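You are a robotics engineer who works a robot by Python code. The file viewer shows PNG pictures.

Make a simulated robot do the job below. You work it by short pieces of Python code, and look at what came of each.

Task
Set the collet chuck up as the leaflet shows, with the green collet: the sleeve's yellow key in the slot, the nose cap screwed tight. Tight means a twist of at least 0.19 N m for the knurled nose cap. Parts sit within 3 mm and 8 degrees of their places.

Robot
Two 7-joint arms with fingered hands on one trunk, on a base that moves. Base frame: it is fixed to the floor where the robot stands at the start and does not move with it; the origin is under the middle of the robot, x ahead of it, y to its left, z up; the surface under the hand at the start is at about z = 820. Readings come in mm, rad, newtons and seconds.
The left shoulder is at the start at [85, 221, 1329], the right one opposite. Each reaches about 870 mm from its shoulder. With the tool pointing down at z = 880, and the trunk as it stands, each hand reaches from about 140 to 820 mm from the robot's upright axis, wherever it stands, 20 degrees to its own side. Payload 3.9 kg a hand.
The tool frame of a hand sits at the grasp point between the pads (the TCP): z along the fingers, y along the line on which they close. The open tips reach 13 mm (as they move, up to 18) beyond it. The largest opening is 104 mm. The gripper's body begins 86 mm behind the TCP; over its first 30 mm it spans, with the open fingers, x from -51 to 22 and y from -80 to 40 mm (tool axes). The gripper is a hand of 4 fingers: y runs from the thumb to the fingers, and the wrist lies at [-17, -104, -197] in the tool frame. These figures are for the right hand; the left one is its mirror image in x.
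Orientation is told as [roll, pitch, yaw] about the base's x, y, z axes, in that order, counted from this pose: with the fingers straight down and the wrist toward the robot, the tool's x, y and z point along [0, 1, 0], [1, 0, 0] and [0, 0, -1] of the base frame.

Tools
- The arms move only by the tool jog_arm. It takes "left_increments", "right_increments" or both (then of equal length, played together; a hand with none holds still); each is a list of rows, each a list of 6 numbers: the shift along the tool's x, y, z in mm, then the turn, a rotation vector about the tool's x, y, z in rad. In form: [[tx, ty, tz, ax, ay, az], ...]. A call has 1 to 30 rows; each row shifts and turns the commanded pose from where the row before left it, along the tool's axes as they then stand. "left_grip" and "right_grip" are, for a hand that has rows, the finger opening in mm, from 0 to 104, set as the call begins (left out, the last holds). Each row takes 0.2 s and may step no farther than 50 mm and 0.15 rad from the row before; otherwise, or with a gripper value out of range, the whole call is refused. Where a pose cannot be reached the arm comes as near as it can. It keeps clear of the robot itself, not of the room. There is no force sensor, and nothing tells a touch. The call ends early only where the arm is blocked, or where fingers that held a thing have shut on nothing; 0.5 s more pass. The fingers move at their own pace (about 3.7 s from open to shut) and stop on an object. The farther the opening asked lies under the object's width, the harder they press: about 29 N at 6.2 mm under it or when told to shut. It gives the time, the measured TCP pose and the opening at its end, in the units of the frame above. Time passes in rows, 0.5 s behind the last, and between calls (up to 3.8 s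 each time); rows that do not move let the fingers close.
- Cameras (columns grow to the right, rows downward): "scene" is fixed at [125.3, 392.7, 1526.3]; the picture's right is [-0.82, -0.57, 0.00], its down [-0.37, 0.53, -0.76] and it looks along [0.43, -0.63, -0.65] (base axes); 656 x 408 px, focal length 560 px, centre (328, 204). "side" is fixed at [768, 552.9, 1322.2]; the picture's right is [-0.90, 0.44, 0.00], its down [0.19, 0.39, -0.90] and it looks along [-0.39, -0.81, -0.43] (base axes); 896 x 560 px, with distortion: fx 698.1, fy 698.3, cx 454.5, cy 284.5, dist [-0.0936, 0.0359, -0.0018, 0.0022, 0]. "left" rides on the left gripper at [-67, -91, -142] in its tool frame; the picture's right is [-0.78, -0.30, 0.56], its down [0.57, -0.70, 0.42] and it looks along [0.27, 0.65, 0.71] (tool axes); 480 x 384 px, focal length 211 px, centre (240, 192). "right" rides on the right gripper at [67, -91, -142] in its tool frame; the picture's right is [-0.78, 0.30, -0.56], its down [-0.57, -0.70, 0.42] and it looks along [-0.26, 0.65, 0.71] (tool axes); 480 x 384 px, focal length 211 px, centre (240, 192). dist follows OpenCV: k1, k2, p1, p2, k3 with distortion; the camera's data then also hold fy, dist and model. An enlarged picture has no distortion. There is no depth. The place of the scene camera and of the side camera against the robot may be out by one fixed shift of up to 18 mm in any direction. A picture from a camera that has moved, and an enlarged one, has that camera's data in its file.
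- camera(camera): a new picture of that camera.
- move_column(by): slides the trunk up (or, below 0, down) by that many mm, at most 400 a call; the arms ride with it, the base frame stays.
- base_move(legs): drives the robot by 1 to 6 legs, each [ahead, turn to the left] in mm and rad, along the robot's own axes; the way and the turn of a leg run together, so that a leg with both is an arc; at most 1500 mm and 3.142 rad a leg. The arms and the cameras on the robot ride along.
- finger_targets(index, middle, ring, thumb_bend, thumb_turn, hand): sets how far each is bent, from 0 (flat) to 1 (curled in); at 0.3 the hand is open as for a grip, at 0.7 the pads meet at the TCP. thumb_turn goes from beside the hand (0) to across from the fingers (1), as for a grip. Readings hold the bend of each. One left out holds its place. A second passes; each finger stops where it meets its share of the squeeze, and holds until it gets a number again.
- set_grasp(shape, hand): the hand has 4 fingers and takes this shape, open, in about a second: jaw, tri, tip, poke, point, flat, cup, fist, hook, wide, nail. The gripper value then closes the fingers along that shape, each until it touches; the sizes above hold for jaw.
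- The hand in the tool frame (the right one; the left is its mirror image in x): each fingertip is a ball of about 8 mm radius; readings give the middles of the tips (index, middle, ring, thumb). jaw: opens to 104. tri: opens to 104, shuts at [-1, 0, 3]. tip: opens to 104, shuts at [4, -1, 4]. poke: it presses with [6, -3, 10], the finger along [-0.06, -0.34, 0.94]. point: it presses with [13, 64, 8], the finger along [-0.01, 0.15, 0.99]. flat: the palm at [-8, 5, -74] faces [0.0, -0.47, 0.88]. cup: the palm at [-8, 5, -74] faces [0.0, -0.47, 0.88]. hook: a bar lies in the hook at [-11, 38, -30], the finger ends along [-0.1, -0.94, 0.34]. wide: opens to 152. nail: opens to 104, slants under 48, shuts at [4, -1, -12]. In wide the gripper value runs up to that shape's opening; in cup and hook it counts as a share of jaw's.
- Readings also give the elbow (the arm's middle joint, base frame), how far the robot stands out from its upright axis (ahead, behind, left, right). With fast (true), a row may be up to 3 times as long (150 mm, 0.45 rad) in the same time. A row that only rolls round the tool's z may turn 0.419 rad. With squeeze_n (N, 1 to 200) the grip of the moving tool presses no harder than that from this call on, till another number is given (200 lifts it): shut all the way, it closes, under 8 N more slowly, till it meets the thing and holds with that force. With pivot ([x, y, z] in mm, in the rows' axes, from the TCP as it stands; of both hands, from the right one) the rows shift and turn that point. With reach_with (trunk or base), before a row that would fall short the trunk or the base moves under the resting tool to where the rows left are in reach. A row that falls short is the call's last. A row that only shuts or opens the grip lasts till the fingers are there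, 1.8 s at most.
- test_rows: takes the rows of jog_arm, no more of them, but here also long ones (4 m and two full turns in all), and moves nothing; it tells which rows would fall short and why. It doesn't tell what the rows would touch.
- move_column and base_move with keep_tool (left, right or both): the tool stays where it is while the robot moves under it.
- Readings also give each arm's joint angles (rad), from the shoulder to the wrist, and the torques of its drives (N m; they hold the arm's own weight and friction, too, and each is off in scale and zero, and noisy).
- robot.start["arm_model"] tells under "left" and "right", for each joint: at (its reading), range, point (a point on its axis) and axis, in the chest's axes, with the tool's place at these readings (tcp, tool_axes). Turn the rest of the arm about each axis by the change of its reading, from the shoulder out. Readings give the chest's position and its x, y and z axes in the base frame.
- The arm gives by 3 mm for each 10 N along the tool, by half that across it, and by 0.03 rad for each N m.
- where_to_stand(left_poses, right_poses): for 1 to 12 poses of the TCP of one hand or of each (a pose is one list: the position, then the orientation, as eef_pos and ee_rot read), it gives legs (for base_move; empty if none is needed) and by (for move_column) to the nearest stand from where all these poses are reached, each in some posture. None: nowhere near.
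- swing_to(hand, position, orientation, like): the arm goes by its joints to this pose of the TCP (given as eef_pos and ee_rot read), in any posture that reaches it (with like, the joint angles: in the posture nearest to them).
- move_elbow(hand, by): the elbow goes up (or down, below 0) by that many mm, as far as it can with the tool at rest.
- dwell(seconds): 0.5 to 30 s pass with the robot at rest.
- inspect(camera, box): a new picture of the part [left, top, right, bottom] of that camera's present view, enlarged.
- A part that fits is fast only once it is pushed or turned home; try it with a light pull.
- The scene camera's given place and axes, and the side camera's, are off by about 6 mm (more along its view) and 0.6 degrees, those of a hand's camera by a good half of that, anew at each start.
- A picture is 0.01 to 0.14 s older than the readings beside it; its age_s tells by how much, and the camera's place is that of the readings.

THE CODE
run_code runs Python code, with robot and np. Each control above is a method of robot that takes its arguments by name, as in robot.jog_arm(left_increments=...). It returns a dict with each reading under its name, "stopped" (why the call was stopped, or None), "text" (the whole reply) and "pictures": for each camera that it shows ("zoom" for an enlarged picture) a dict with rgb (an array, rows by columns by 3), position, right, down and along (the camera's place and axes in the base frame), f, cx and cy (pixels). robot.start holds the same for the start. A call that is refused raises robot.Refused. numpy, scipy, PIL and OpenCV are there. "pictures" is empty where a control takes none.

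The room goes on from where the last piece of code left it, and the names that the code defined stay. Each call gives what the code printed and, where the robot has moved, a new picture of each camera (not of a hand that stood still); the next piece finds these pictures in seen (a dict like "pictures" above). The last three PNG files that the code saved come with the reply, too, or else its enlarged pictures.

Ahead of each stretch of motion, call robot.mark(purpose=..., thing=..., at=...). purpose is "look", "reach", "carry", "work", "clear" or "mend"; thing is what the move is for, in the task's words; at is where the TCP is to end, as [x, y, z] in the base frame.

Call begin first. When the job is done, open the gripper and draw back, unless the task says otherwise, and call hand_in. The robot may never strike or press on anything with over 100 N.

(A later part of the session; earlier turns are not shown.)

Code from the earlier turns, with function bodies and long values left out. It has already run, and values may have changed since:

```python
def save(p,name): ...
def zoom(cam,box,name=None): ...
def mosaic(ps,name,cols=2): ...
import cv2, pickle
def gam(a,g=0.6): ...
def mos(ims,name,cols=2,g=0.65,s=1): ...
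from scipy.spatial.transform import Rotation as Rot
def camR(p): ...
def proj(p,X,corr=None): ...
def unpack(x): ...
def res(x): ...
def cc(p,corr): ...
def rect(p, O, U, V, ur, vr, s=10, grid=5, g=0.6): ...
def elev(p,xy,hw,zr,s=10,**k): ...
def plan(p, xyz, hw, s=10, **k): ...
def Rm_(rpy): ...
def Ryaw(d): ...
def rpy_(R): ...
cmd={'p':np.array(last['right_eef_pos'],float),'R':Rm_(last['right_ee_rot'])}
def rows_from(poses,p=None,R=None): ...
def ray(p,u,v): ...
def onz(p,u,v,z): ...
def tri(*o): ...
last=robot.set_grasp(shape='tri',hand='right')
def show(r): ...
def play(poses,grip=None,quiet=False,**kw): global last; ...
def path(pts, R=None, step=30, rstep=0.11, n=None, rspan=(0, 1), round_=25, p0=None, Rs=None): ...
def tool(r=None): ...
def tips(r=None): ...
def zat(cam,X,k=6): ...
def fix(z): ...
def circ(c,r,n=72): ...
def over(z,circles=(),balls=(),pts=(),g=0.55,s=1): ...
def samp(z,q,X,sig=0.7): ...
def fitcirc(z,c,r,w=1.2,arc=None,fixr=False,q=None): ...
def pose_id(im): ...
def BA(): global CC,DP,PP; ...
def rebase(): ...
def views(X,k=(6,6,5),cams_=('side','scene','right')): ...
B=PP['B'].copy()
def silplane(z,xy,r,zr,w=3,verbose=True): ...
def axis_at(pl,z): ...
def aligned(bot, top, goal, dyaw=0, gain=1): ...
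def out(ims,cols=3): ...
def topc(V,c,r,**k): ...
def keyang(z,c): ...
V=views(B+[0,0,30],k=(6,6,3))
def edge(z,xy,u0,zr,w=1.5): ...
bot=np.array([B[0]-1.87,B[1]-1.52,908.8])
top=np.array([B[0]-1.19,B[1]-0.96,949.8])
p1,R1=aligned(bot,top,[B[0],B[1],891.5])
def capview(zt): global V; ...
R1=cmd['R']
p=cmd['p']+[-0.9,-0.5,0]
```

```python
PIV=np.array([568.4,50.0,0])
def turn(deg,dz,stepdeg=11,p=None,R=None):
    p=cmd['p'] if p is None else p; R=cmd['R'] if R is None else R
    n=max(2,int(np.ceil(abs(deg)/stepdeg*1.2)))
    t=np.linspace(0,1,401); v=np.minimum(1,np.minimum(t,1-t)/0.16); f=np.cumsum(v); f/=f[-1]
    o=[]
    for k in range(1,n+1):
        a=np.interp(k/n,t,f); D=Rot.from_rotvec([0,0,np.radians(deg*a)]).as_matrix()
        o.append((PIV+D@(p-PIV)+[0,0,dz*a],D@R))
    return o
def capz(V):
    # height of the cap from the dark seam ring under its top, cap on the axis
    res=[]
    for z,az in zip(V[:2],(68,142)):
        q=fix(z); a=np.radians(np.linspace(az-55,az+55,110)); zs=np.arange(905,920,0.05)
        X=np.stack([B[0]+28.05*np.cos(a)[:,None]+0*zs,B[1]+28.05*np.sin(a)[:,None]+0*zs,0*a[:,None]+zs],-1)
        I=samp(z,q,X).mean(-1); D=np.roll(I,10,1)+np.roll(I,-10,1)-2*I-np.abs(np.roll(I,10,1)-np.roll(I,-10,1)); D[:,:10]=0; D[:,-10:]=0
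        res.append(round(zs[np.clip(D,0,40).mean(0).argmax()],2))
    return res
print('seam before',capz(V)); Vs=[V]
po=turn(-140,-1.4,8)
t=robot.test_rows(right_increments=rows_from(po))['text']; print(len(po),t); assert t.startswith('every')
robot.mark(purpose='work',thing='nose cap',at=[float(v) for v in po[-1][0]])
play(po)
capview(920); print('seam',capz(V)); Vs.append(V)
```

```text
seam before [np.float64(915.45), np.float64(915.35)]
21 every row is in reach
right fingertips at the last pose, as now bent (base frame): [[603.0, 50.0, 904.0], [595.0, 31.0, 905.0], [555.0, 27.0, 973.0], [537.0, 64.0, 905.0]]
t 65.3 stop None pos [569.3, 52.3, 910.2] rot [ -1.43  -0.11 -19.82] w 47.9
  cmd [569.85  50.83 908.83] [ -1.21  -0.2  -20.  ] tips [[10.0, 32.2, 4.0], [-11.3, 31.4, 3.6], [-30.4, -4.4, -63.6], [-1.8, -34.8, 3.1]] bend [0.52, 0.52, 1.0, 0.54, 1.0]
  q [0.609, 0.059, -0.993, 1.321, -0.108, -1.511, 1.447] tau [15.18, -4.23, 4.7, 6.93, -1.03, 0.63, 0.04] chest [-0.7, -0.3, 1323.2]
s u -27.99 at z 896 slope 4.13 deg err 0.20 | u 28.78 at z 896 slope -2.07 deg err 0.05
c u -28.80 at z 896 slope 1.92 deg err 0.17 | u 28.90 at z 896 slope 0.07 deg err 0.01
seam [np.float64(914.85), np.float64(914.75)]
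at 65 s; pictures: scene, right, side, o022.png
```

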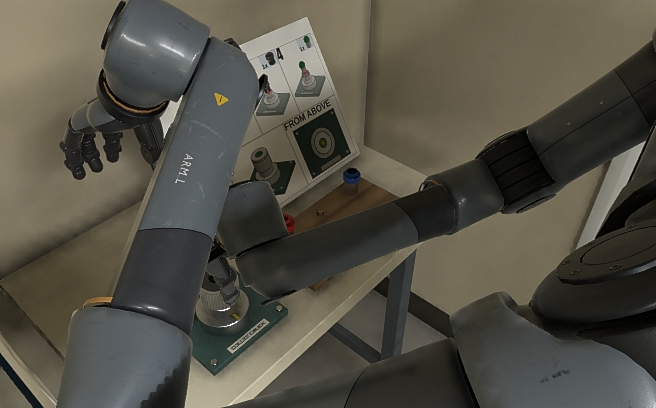

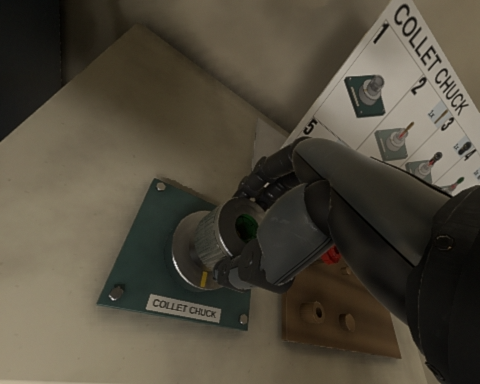

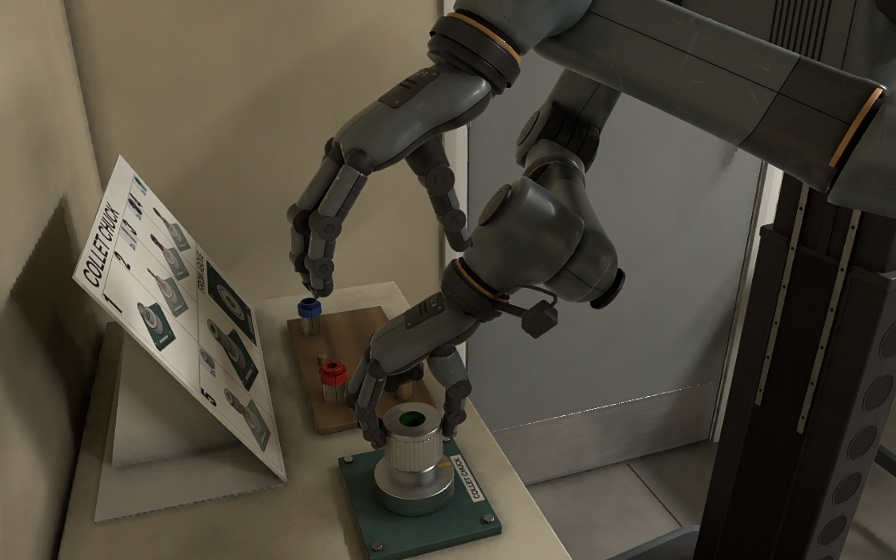

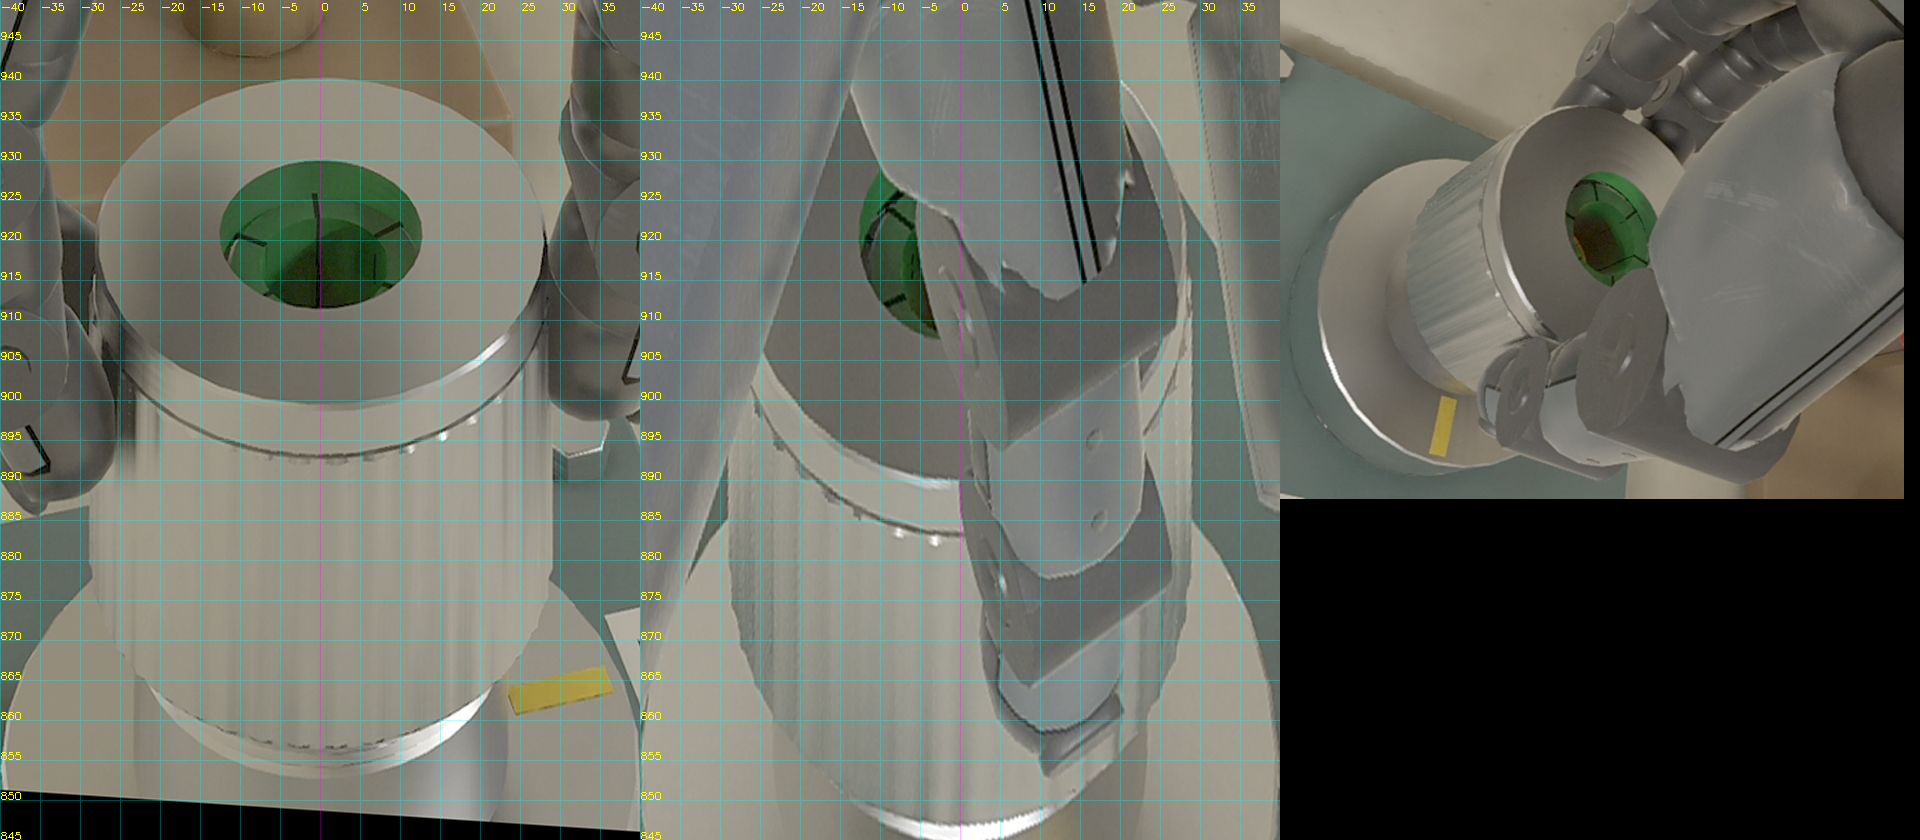

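```python
def unwrap(z,r,azr,zr,c=None,sa=10,sz=20,q=None):
    c=B if c is None else c; q=q or fix(z)
    a=np.radians(np.arange(azr[0],azr[1],1/sa)); zs=np.arange(zr[1],zr[0],-1/sz)
    X=np.stack([c[0]+r*np.cos(a)[None]+0*zs[:,None],c[1]+r*np.sin(a)[None]+0*zs[:,None],0*a[None]+zs[:,None]],-1)
    uv=(proj(q,X)-0.5).astype(np.float32)
    im=cv2.remap(gam(z['rgb'],0.9),uv[...,0],uv[...,1],cv2.INTER_CUBIC)
    im=np.clip((im.astype(float)-np.median(im))*2+140,0,255).astype(np.uint8)
    for d in range(int(np.ceil(azr[0]/10)*10),int(azr[1]),10):
        x=int((d-azr[0])*sa); cv2.line(im,(x,0),(x,8),(255,0,0),1); cv2.putText(im,str(d),(x+2,16),0,0.4,(255,0,0),1)
    return im
ims=[]
for v,zs in zip(Vs,(915.4,914.8)):
    ims+=[unwrap(v[0],28.5,(10,130),(zs-4,zs+3))]
for v,zs in zip(Vs,(915.4,914.8)):
    ims+=[unwrap(v[0],28.5,(10,130),(zs-38.5,zs-31.5))]
out(ims,1)
def handcrop(z,box=(190,185,275,280),s=9):
    us=np.arange(box[0],box[2],1/s); vs=np.arange(box[1],box[3],1/s); k=z['f']/211.3
    U,Vv=np.meshgrid((us-240)*k+z['cx'],(vs-192)*k+z['cy'])
    return cv2.remap(gam(z['rgb'],0.6),U.astype(np.float32),Vv.astype(np.float32),cv2.INTER_CUBIC)
out([handcrop(v[2]) for v in Vs],2)
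```

```text
at 65 s; pictures: o023.png, o024.png
```

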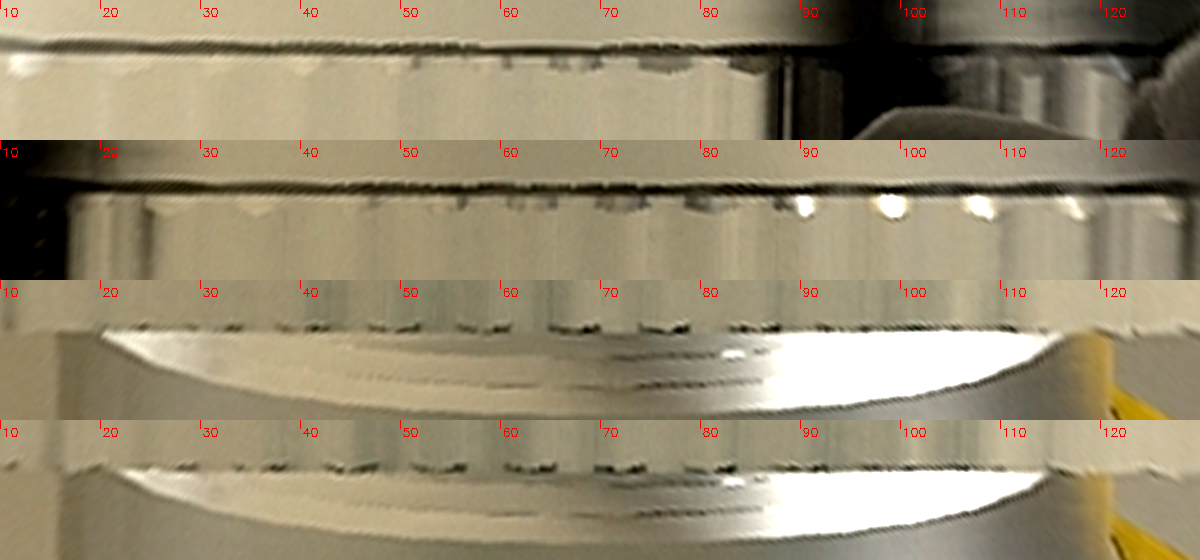

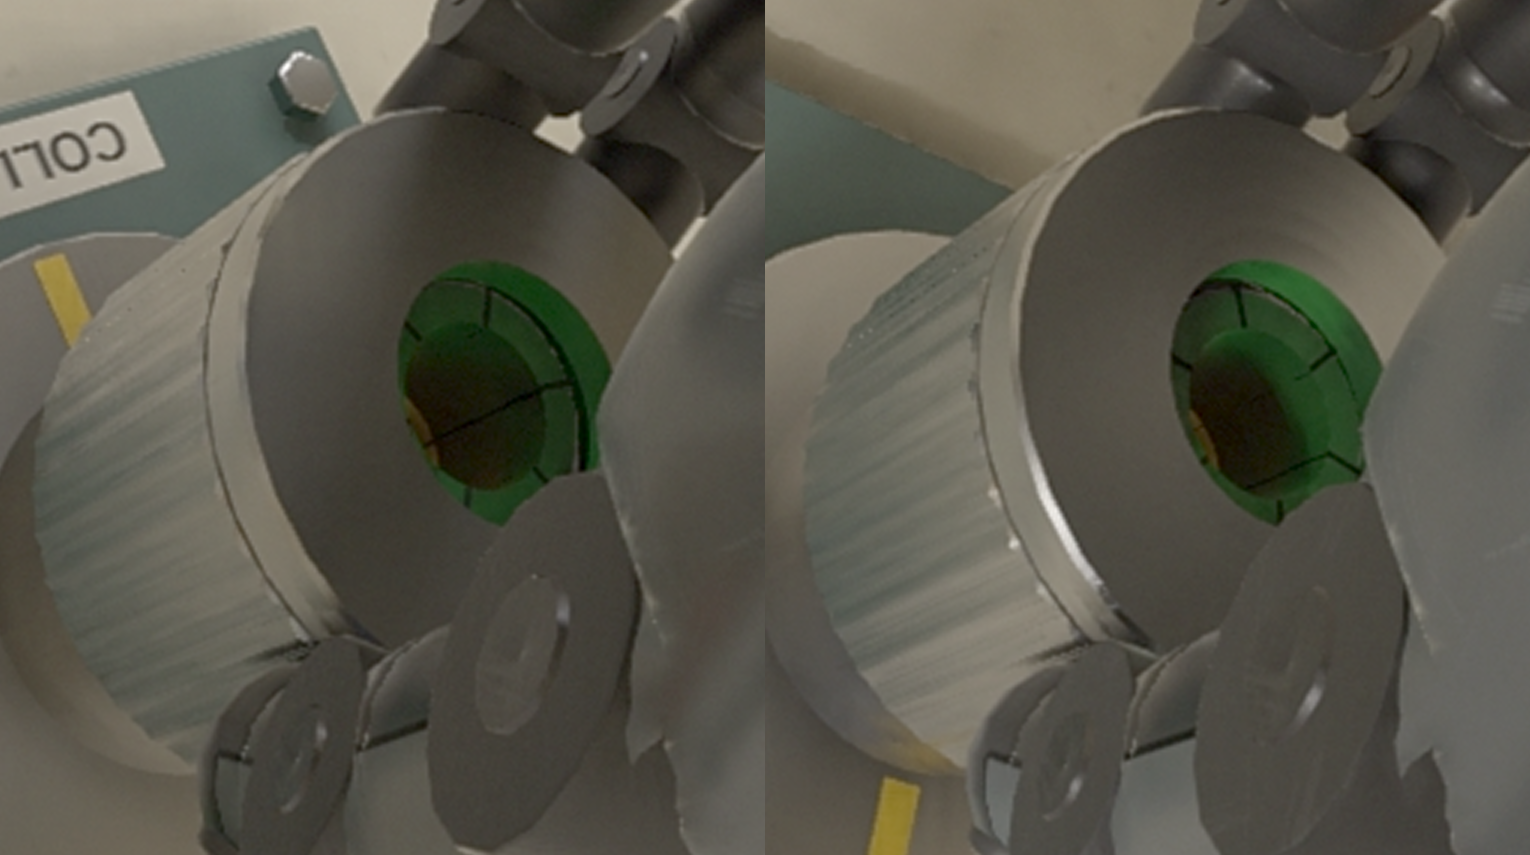

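```python
def yaw_now(): return np.degrees(rpy_(cmd['R'])[2])
def phase(z,zs,az=(45,92)):
    q=fix(z); a=np.arange(az[0],az[0]+45,0.1); ar=np.radians(a); zz=np.arange(zs-34.6,zs-33.3,0.05)
    X=np.stack([B[0]+28.5*np.cos(ar)[None]+0*zz[:,None],B[1]+28.5*np.sin(ar)[None]+0*zz[:,None],0*ar[None]+zz[:,None]],-1)
    d=-samp(z,q,X).mean(-1).min(0); d-=d.mean(); c=(d*np.exp(2j*np.pi*a/9)).mean()
    return round(np.angle(c)/2/np.pi*9%9,2),round(abs(c),1)
def state():
    global V
    V=views(B+[0,0,20],k=(6,6,3)); Vs.append(V); s=capz(V); ph=phase(V[0],s[0])
    print('yaw %.1f'%yaw_now(),'seam',s,'phase',ph,'phase-yaw %.2f'%((ph[0]-yaw_now())%9))
    return s[0]
print(phase(Vs[0][0],915.45),phase(Vs[1][0],914.85))
def regrip(to=122):
    po=turn(to-yaw_now(),0.6,16)
    t=robot.test_rows(right_increments=rows_from(po))['text']; assert t.startswith('every'),t
    robot.mark(purpose='work',thing='nose cap',at=[float(v) for v in po[-1][0]])
    play([(cmd['p'],cmd['R'])],grip=66,quiet=True); print('open',last['right_grip_width'],last['t']); assert last['right_grip_width']>59
    play(po); assert not last['stopped']
    play([(cmd['p'],cmd['R'])],grip=0,squeeze_n=16)
regrip(); s1=state(); Va=V
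po=turn(-122,-1.0,9)
robot.mark(purpose='work',thing='nose cap',at=[float(v) for v in po[-1][0]])
play(po); s2=state()
out([unwrap(Va[0],28.5,(10,130),(s1-38.5,s1-31.5)),unwrap(V[0],28.5,(10,130),(s2-38.5,s2-31.5)),unwrap(V[0],28.5,(10,130),(s2-4,s2+3))],1)
out([handcrop(v[2]) for v in (Va,V)],2)
```

```text
(np.float64(5.02), np.float64(4.7)) (np.float64(0.78), np.float64(4.1))
open 64.6 66.5
t 69.2 stop None pos [567.2, 52.2, 909.5] rot [ -1.49  -0.29 122.27] w 64.7
  cmd [566.75  50.24 909.43] [ -1.21  -0.2  122.  ] tips [[10.3, 40.1, 5.1], [-11.5, 40.9, 4.2], [-30.5, -7.2, -53.8], [0.1, -42.0, 2.6]] bend [0.45, 0.45, 0.95, 0.45, 0.99]
  q [1.086, 0.243, -1.061, 0.902, 1.728, -1.292, -1.491] tau [22.86, 2.66, 7.09, 3.81, -0.13, 0.09, -0.05] chest [0.0, -0.1, 1324.1]
t 70.7 stop None pos [567.5, 52.0, 909.5] rot [ -1.32  -0.17 122.1 ] w 48.5
  cmd [566.75  50.24 909.43] [ -1.21  -0.2  122.  ] tips [[10.1, 32.4, 3.5], [-11.1, 32.1, 4.4], [-30.0, -6.7, -59.8], [0.2, -34.7, 2.3]] bend [0.51, 0.51, 0.99, 0.51, 1.0]
  q [1.086, 0.243, -1.061, 0.902, 1.728, -1.29, -1.487] tau [22.43, 2.91, 7.52, 4.28, 0.05, 0.09, -0.08] chest [0.1, -0.0, 1324.1]
yaw 122.0 seam [np.float64(914.85), np.float64(914.75)] phase (np.float64(0.73), np.float64(3.8)) phase-yaw 4.73
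t 74.4 stop None pos [569.1, 52.2, 907.8] rot [-1.09 -0.86  0.11] w 47.1
  cmd [569.48  51.27 908.43] [-1.21 -0.2   0.  ] tips [[9.6, 30.4, 3.7], [-10.8, 30.6, 4.1], [-29.8, -4.2, -65.0], [0.2, -34.7, 2.3]] bend [0.52, 0.52, 1.0, 0.53, 1.0]
  q [0.62, 0.227, -1.066, 1.47, 0.021, -1.311, 1.227] tau [17.62, -3.75, 7.28, 6.77, -1.31, 0.76, 0.05] chest [-1.0, -0.2, 1324.0]
yaw 0.0 seam [np.float64(914.35), np.float64(914.3)] phase (np.float64(4.4), np.float64(4.0)) phase-yaw 4.40
at 74 s; pictures: scene, right, side, o025.png, o026.png
```

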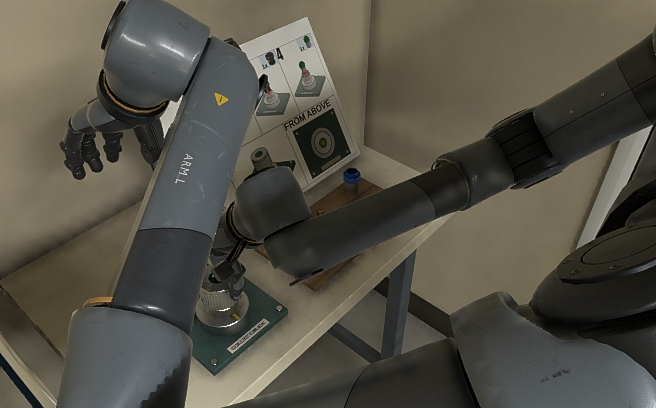

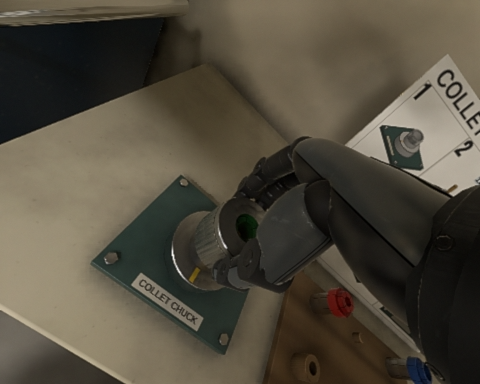

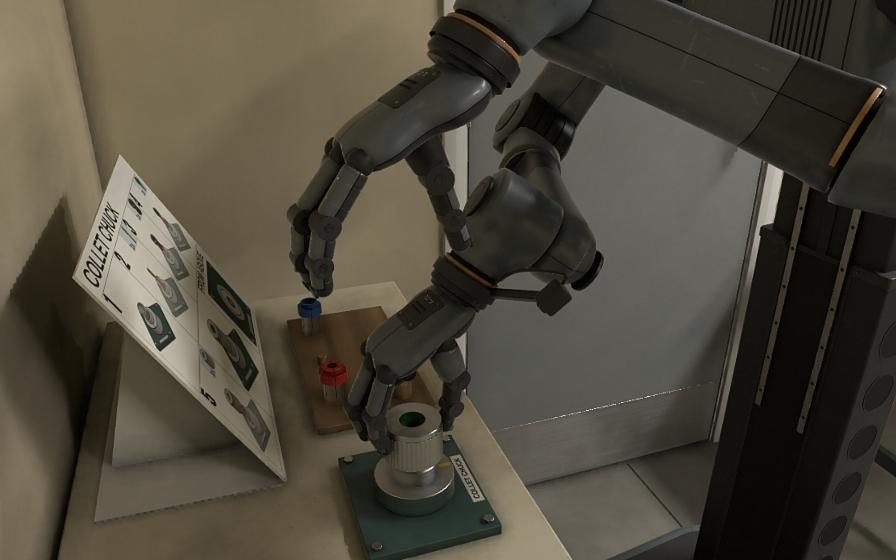

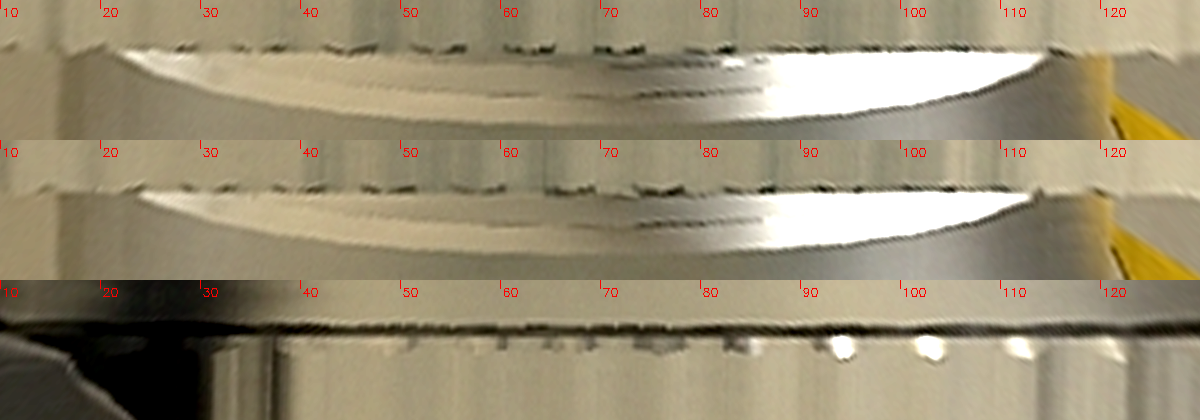

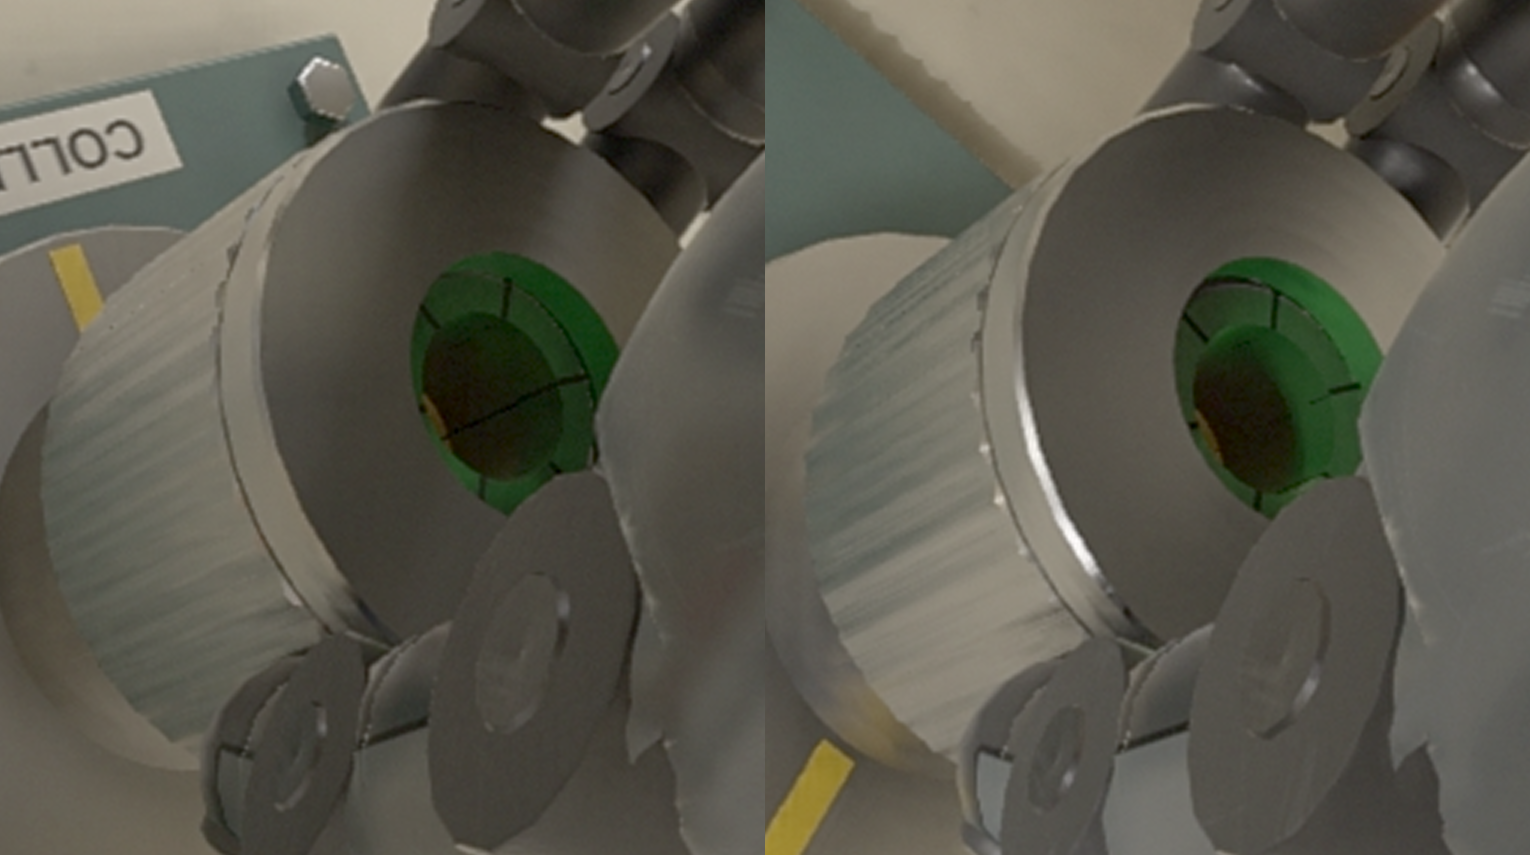

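```python
def stroke(deg,dz=None,sd=9):
    po=turn(-deg,-1.5*deg/360 if dz is None else dz,sd)
    robot.mark(purpose='work',thing='nose cap',at=[float(v) for v in po[-1][0]])
    play(po); return state()
s3=stroke(26)
out([handcrop(v[2]) for v in (Vs[-2],V)],2)
```

```text
t 75.5 stop None pos [569.0, 51.9, 908.6] rot [ -0.57  -0.63 -25.55] w 47.2
  cmd [569.93  50.67 908.32] [ -1.21  -0.2  -26.  ] tips [[9.6, 30.4, 3.7], [-10.8, 30.6, 4.1], [-29.8, -4.2, -65.0], [-1.2, -34.3, 3.6]] bend [0.52, 0.52, 1.0, 0.53, 1.0]
  q [0.641, 0.052, -1.019, 1.29, -0.087, -1.555, 1.566] tau [17.4, -4.23, 5.97, 6.67, -1.55, 0.18, 0.03] chest [-0.9, 0.3, 1323.8]
yaw -26.0 seam [np.float64(914.25), np.float64(914.15)] phase (np.float64(6.27), np.float64(3.8)) phase-yaw 5.27
at 75 s; pictures: scene, right, side, o027.png
```

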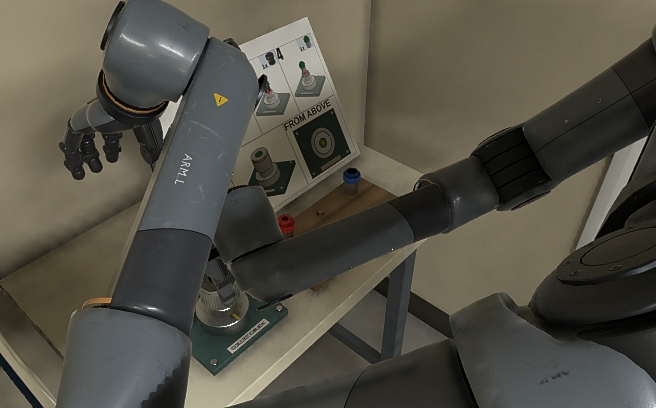

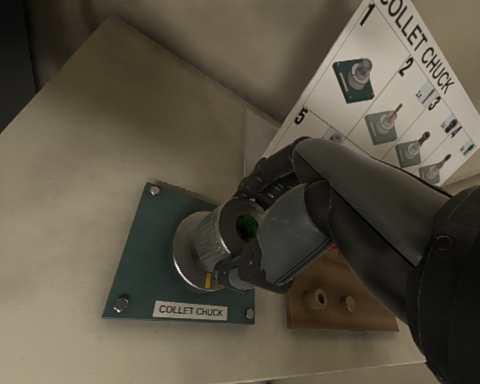

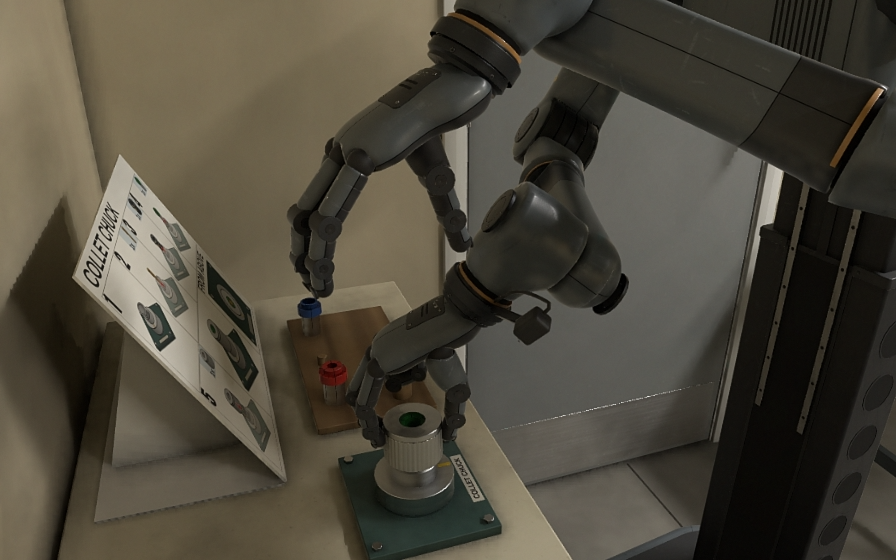

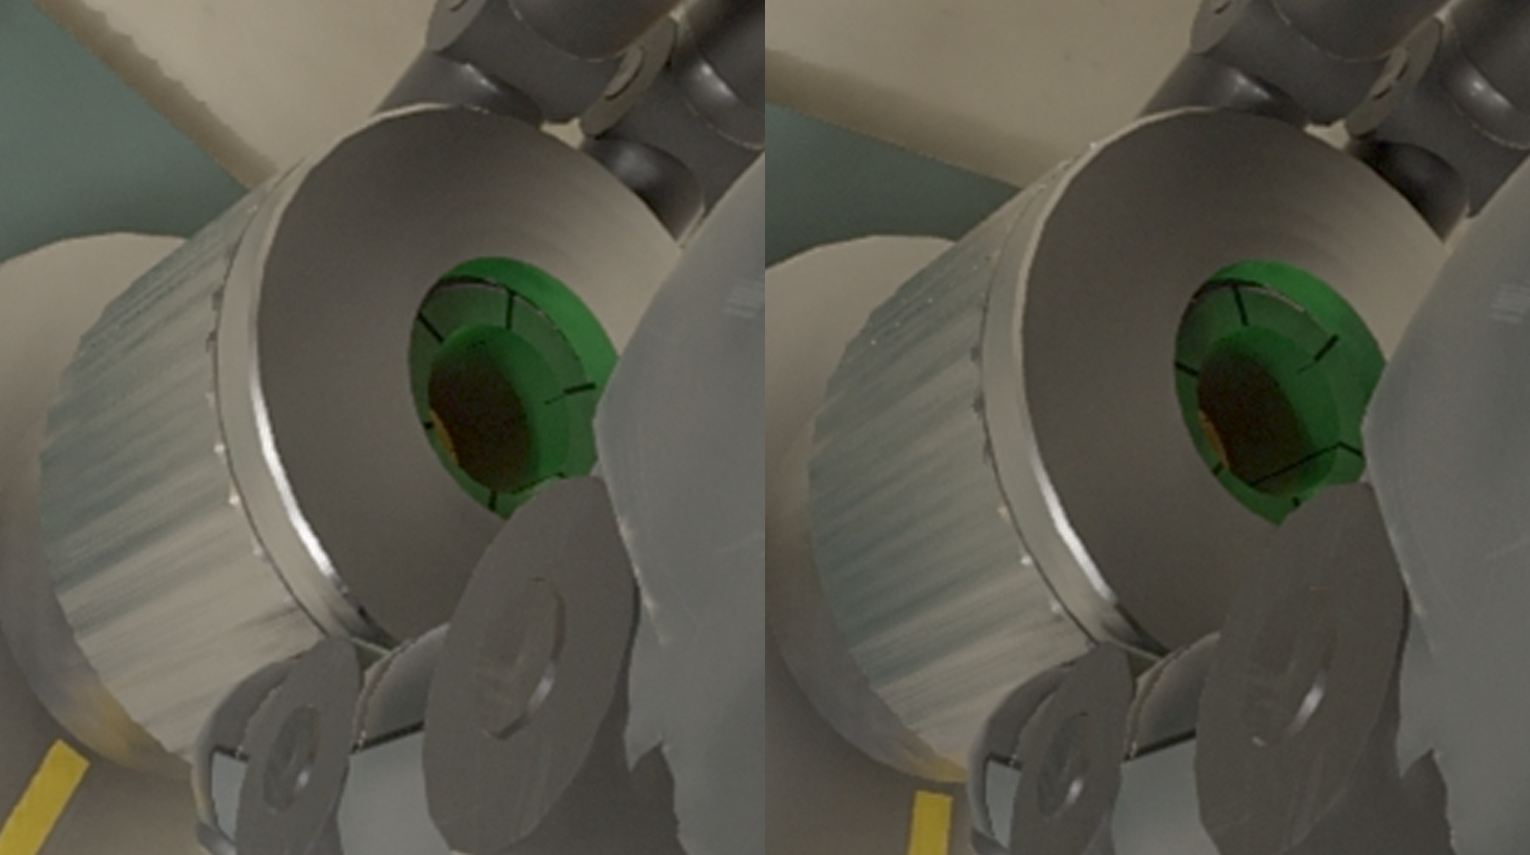

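```python
def lag():
    s=capz(V); ph=phase(V[0],s[0]); return (ph[0]-yaw_now())%9,ph[1]
regrip(); s1=state(); Va=V; l0=lag()[0]; U=[unwrap(V[0],28.5,(10,130),(s1-38.5,s1-31.5))]
for d in (49,49,50):
    s2=stroke(d,-0.35); l,a=lag(); dl=(l-l0+4.5)%9-4.5; print('lag',dl); U.append(unwrap(V[0],28.5,(10,130),(s2-38.5,s2-31.5)))
    if abs(dl)>1.2 or last['stopped']: break
out(U,1); out([handcrop(v[2]) for v in (Va,V)],2)
```

```text
open 65.5 76.8
t 79.7 stop None pos [566.3, 51.3, 908.8] rot [ -1.26  -0.23 122.33] w 65.7
  cmd [566.75  50.24 908.92] [ -1.21  -0.2  122.  ] tips [[10.8, 39.5, 4.3], [-11.0, 41.1, 4.4], [-29.9, -6.6, -54.3], [0.1, -41.7, 3.4]] bend [0.45, 0.45, 0.95, 0.45, 0.99]
  q [1.103, 0.251, -1.096, 0.902, 1.761, -1.278, -1.489] tau [22.89, 2.83, 7.83, 3.32, -0.1, 0.05, -0.11] chest [0.2, 0.3, 1323.9]
t 81.2 stop None pos [566.6, 51.6, 908.5] rot [ -1.26  -0.11 122.21] w 49.1
  cmd [566.75  50.24 908.92] [ -1.21  -0.2  122.  ] tips [[9.9, 32.0, 3.9], [-10.7, 32.1, 4.8], [-29.6, -6.6, -59.1], [0.4, -35.6, 2.4]] bend [0.51, 0.52, 0.98, 0.51, 1.0]
  q [1.103, 0.25, -1.098, 0.901, 1.761, -1.276, -1.487] tau [22.74, 4.17, 7.59, 3.74, -0.09, 0.03, -0.07] chest [0.2, 0.5, 1323.9]
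yaw 122.0 seam [np.float64(914.25), np.float64(914.15)] phase (np.float64(6.24), np.float64(3.7)) phase-yaw 1.24
t 83.0 stop None pos [568.8, 51.1, 907.8] rot [-1.32  0.06 73.4 ] w 48.9
  cmd [567.5   51.41 908.57] [-1.21 -0.2  73.  ] tips [[10.0, 30.4, 3.5], [-11.1, 31.7, 4.6], [-30.2, -4.5, -64.1], [-1.1, -35.9, 2.4]] bend [0.52, 0.52, 1.0, 0.51, 1.0]
  q [0.941, 0.546, -1.241, 1.494, 1.204, -0.745, -0.239] tau [19.79, 4.29, 10.98, 2.88, -0.89, 0.47, -0.1] chest [-0.0, 0.7, 1323.7]
yaw 73.0 seam [np.float64(914.1), np.float64(913.95)] phase (np.float64(2.99), np.float64(3.8)) phase-yaw 1.99
lag 0.7499999999999858
t 84.7 stop None pos [570.3, 51.7, 907.5] rot [-1.2  -0.23 24.06] w 48.3
  cmd [568.87  51.6  908.22] [-1.21 -0.2  24.  ] tips [[10.0, 30.4, 3.5], [-11.1, 31.7, 4.6], [-30.2, -4.5, -64.1], [-1.1, -35.9, 2.4]] bend [0.52, 0.52, 1.0, 0.5, 1.0]
  q [0.698, 0.403, -1.141, 1.567, 0.281, -1.056, 0.909] tau [18.7, 0.36, 10.39, 5.25, -1.57, 0.56, -0.03] chest [-1.3, -0.7, 1322.0]
yaw 24.0 seam [np.float64(913.85), np.float64(913.75)] phase (np.float64(7.36), np.float64(3.6)) phase-yaw 1.36
lag 0.12000000000000455
t 86.5 stop None pos [569.9, 52.8, 908.3] rot [ -1.03  -0.06 -25.61] w 48.5
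  cmd [569.93  50.67 907.87] [ -1.21  -0.2  -26.  ] tips [[10.0, 30.4, 3.5], [-11.1, 31.7, 4.6], [-30.1, -3.8, -64.8], [-1.1, -35.9, 2.4]] bend [0.52, 0.52, 1.0, 0.51, 1.0]
  q [0.682, 0.082, -1.07, 1.297, -0.016, -1.566, 1.602] tau [16.46, -3.17, 5.49, 5.43, -1.1, -0.1, -0.1] chest [-0.7, 0.7, 1324.4]
yaw -26.0 seam [np.float64(913.65), np.float64(913.5)] phase (np.float64(3.3), np.float64(3.4)) phase-yaw 2.30
lag 1.0600000000000094
at 86 s; pictures: scene, side, o028.png, o029.png
```

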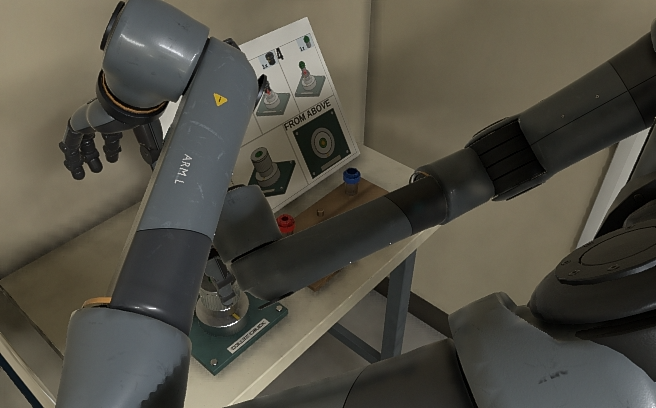

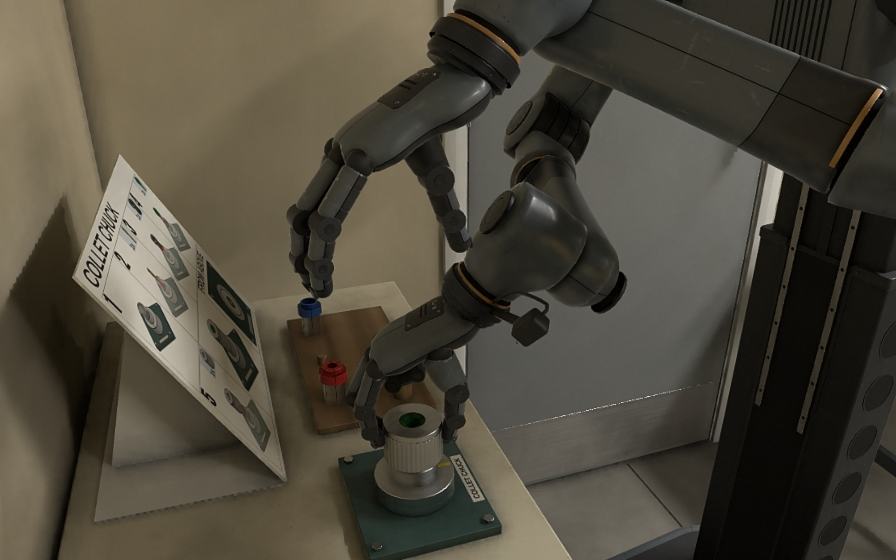

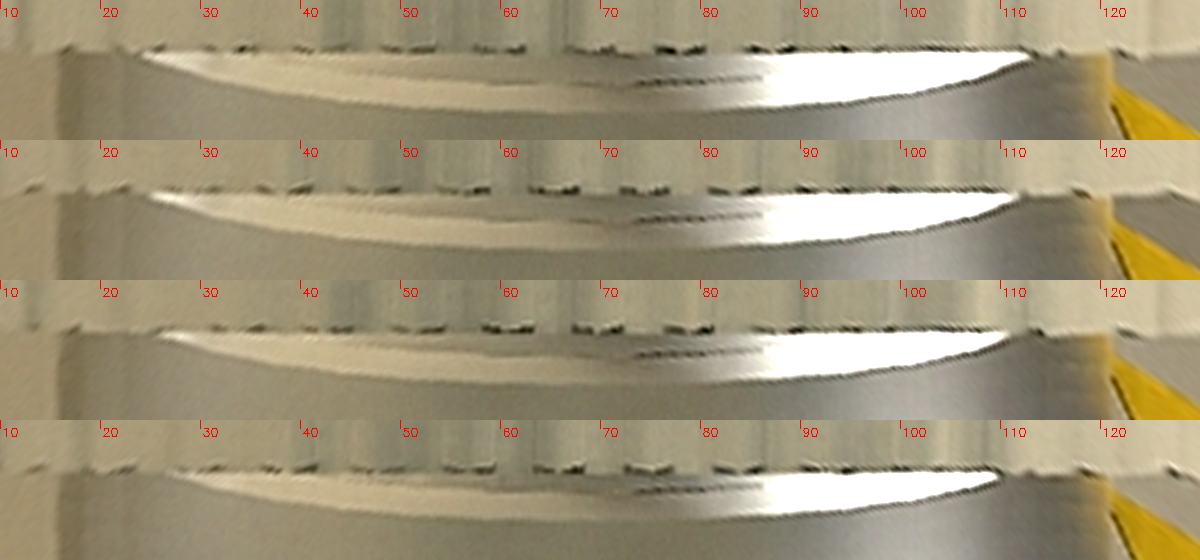

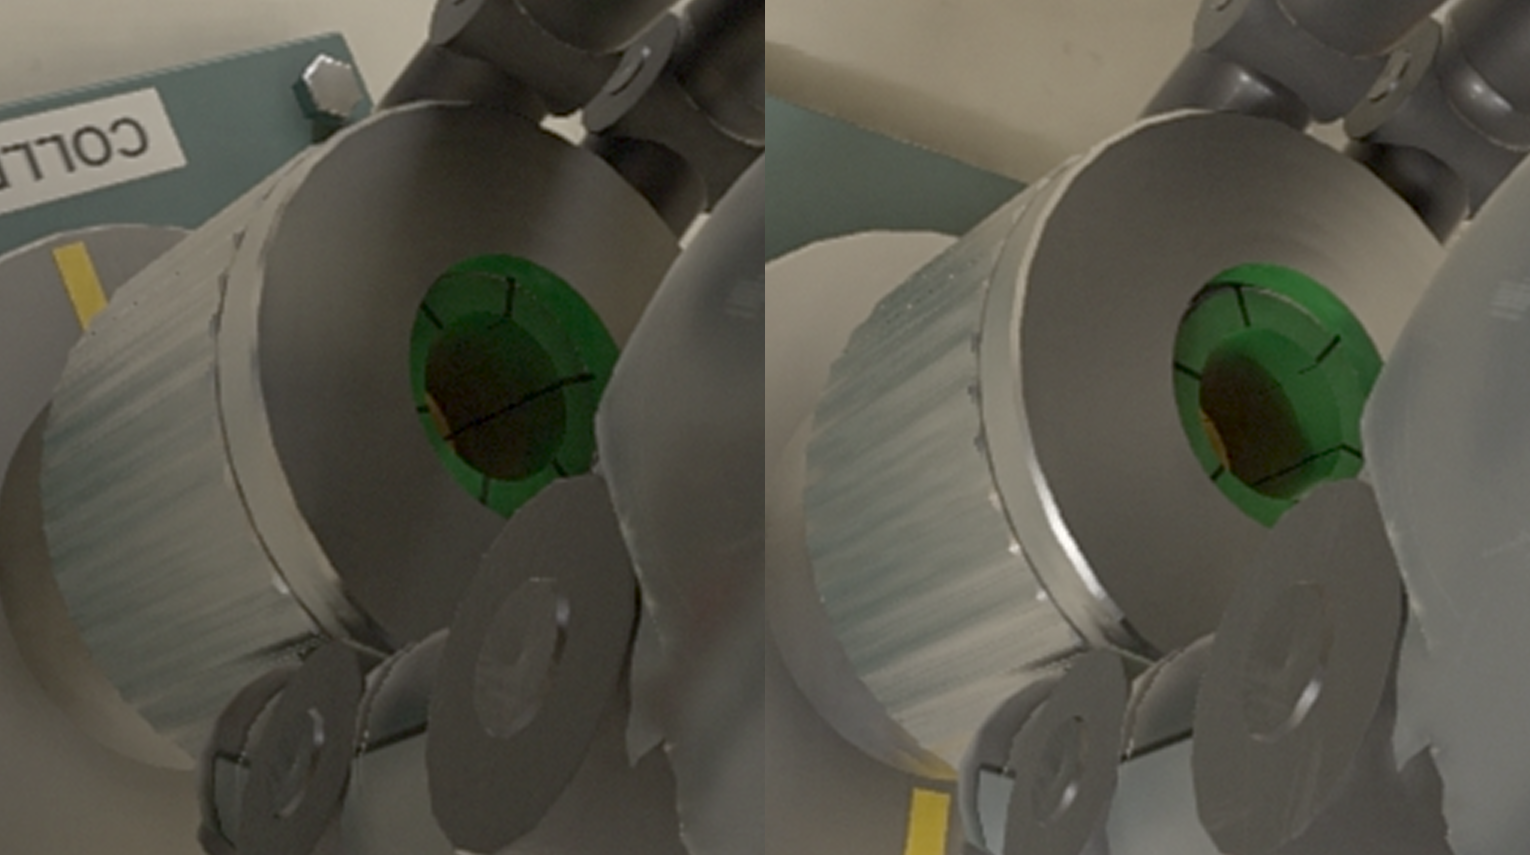

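```python
def cycle(segs=(49,49,50),lim=1.5):
    global Va,l0,U
    regrip(); s1=state(); Va=V; l0=lag()[0]; U=[unwrap(V[0],28.5,(10,130),(s1-38.5,s1-31.5))]
    for d in segs:
        s2=stroke(d,-0.38*d/49); l,a=lag(); dl=(l-l0+4.5)%9-4.5; print('lag',dl); U.append(unwrap(V[0],28.5,(10,130),(s2-38.5,s2-31.5)))
        if dl>lim or dl<-0.8 or last['stopped'] or abs(last['right_joint torques'][6])>0.22 or s1-s2<d/240-0.11: break
        s1=s2
    out(U,1); out([handcrop(v[2]) for v in (Va,V)],2)
cycle()
```

```text
open 66.0 88.0
t 90.9 stop None pos [568.4, 50.4, 907.2] rot [ -1.15  -0.17 122.27] w 66.0
  cmd [566.75  50.24 908.47] [ -1.21  -0.2  122.  ] tips [[10.3, 40.4, 4.5], [-11.0, 40.4, 4.4], [-29.9, -6.9, -53.5], [-0.2, -41.9, 3.0]] bend [0.45, 0.44, 0.95, 0.44, 0.99]
  q [1.126, 0.253, -1.134, 0.885, 1.806, -1.264, -1.499] tau [22.95, 3.76, 7.19, 3.5, -0.13, 0.08, -0.04] chest [-0.4, 0.5, 1324.6]
t 92.4 stop None pos [568.3, 50.7, 907.3] rot [ -1.09  -0.06 121.93] w 48.3
  cmd [566.75  50.24 908.47] [ -1.21  -0.2  122.  ] tips [[10.4, 31.2, 3.8], [-11.2, 32.3, 3.9], [-29.8, -7.0, -59.8], [-0.3, -33.5, 2.2]] bend [0.51, 0.51, 0.99, 0.51, 1.0]
  q [1.124, 0.253, -1.136, 0.887, 1.806, -1.262, -1.496] tau [22.35, 4.56, 7.7, 3.1, -0.19, 0.06, -0.11] chest [-0.6, 0.8, 1324.6]
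yaw 122.0 seam [np.float64(913.65), np.float64(913.55)] phase (np.float64(3.31), np.float64(3.4)) phase-yaw 7.31
t 94.2 stop None pos [567.8, 51.1, 908.4] rot [-1.55 -0.11 73.28] w 47.9
  cmd [567.5   51.41 908.09] [-1.21 -0.2  73.  ] tips [[10.9, 30.4, 3.6], [-11.2, 32.3, 3.9], [-29.7, -4.6, -64.0], [0.2, -35.2, 3.4]] bend [0.52, 0.52, 1.0, 0.52, 1.0]
  q [1.005, 0.571, -1.328, 1.501, 1.248, -0.682, -0.204] tau [21.8, 4.88, 12.73, 2.43, -1.11, 1.19, -0.12] chest [-0.1, -0.3, 1321.8]
yaw 73.0 seam [np.float64(913.45), np.float64(913.4)] phase (np.float64(8.08), np.float64(3.4)) phase-yaw 7.08
lag -0.2300000000000182
t 96.0 stop None pos [568.4, 52.6, 907.6] rot [-1.09 -0.23 24.29] w 47.8
  cmd [568.87  51.6  907.71] [-1.21 -0.2  24.  ] tips [[10.9, 30.4, 3.6], [-11.0, 30.4, 3.6], [-29.7, -4.6, -64.0], [0.2, -35.2, 3.4]] bend [0.52, 0.52, 1.0, 0.52, 1.0]
  q [0.742, 0.435, -1.196, 1.574, 0.312, -1.035, 0.958] tau [19.46, 1.69, 11.77, 4.39, -1.71, 0.37, -0.04] chest [-0.3, -0.2, 1321.9]
yaw 24.0 seam [np.float64(913.25), np.float64(913.2)] phase (np.float64(4.32), np.float64(3.9)) phase-yaw 7.32
lag 0.00999999999999801
t 97.8 stop None pos [570.9, 52.3, 908.3] rot [ -0.86  -0.34 -25.78] w 47.6
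  cmd [569.93  50.67 907.32] [ -1.21  -0.2  -26.  ] tips [[9.7, 29.4, 4.5], [-11.0, 30.4, 3.6], [-29.8, -3.6, -65.4], [-2.4, -36.2, 3.4]] bend [0.53, 0.52, 1.0, 0.5, 1.0]
  q [0.717, 0.112, -1.117, 1.311, 0.037, -1.566, 1.648] tau [18.31, -1.41, 7.23, 4.81, -1.58, -0.15, -0.02] chest [-0.2, -0.2, 1321.9]
yaw -26.0 seam [np.float64(913.05), np.float64(912.9)] phase (np.float64(1.58), np.float64(2.2)) phase-yaw 0.58
lag 2.270000000000003
at 98 s; pictures: scene, side, o030.png, o031.png
```

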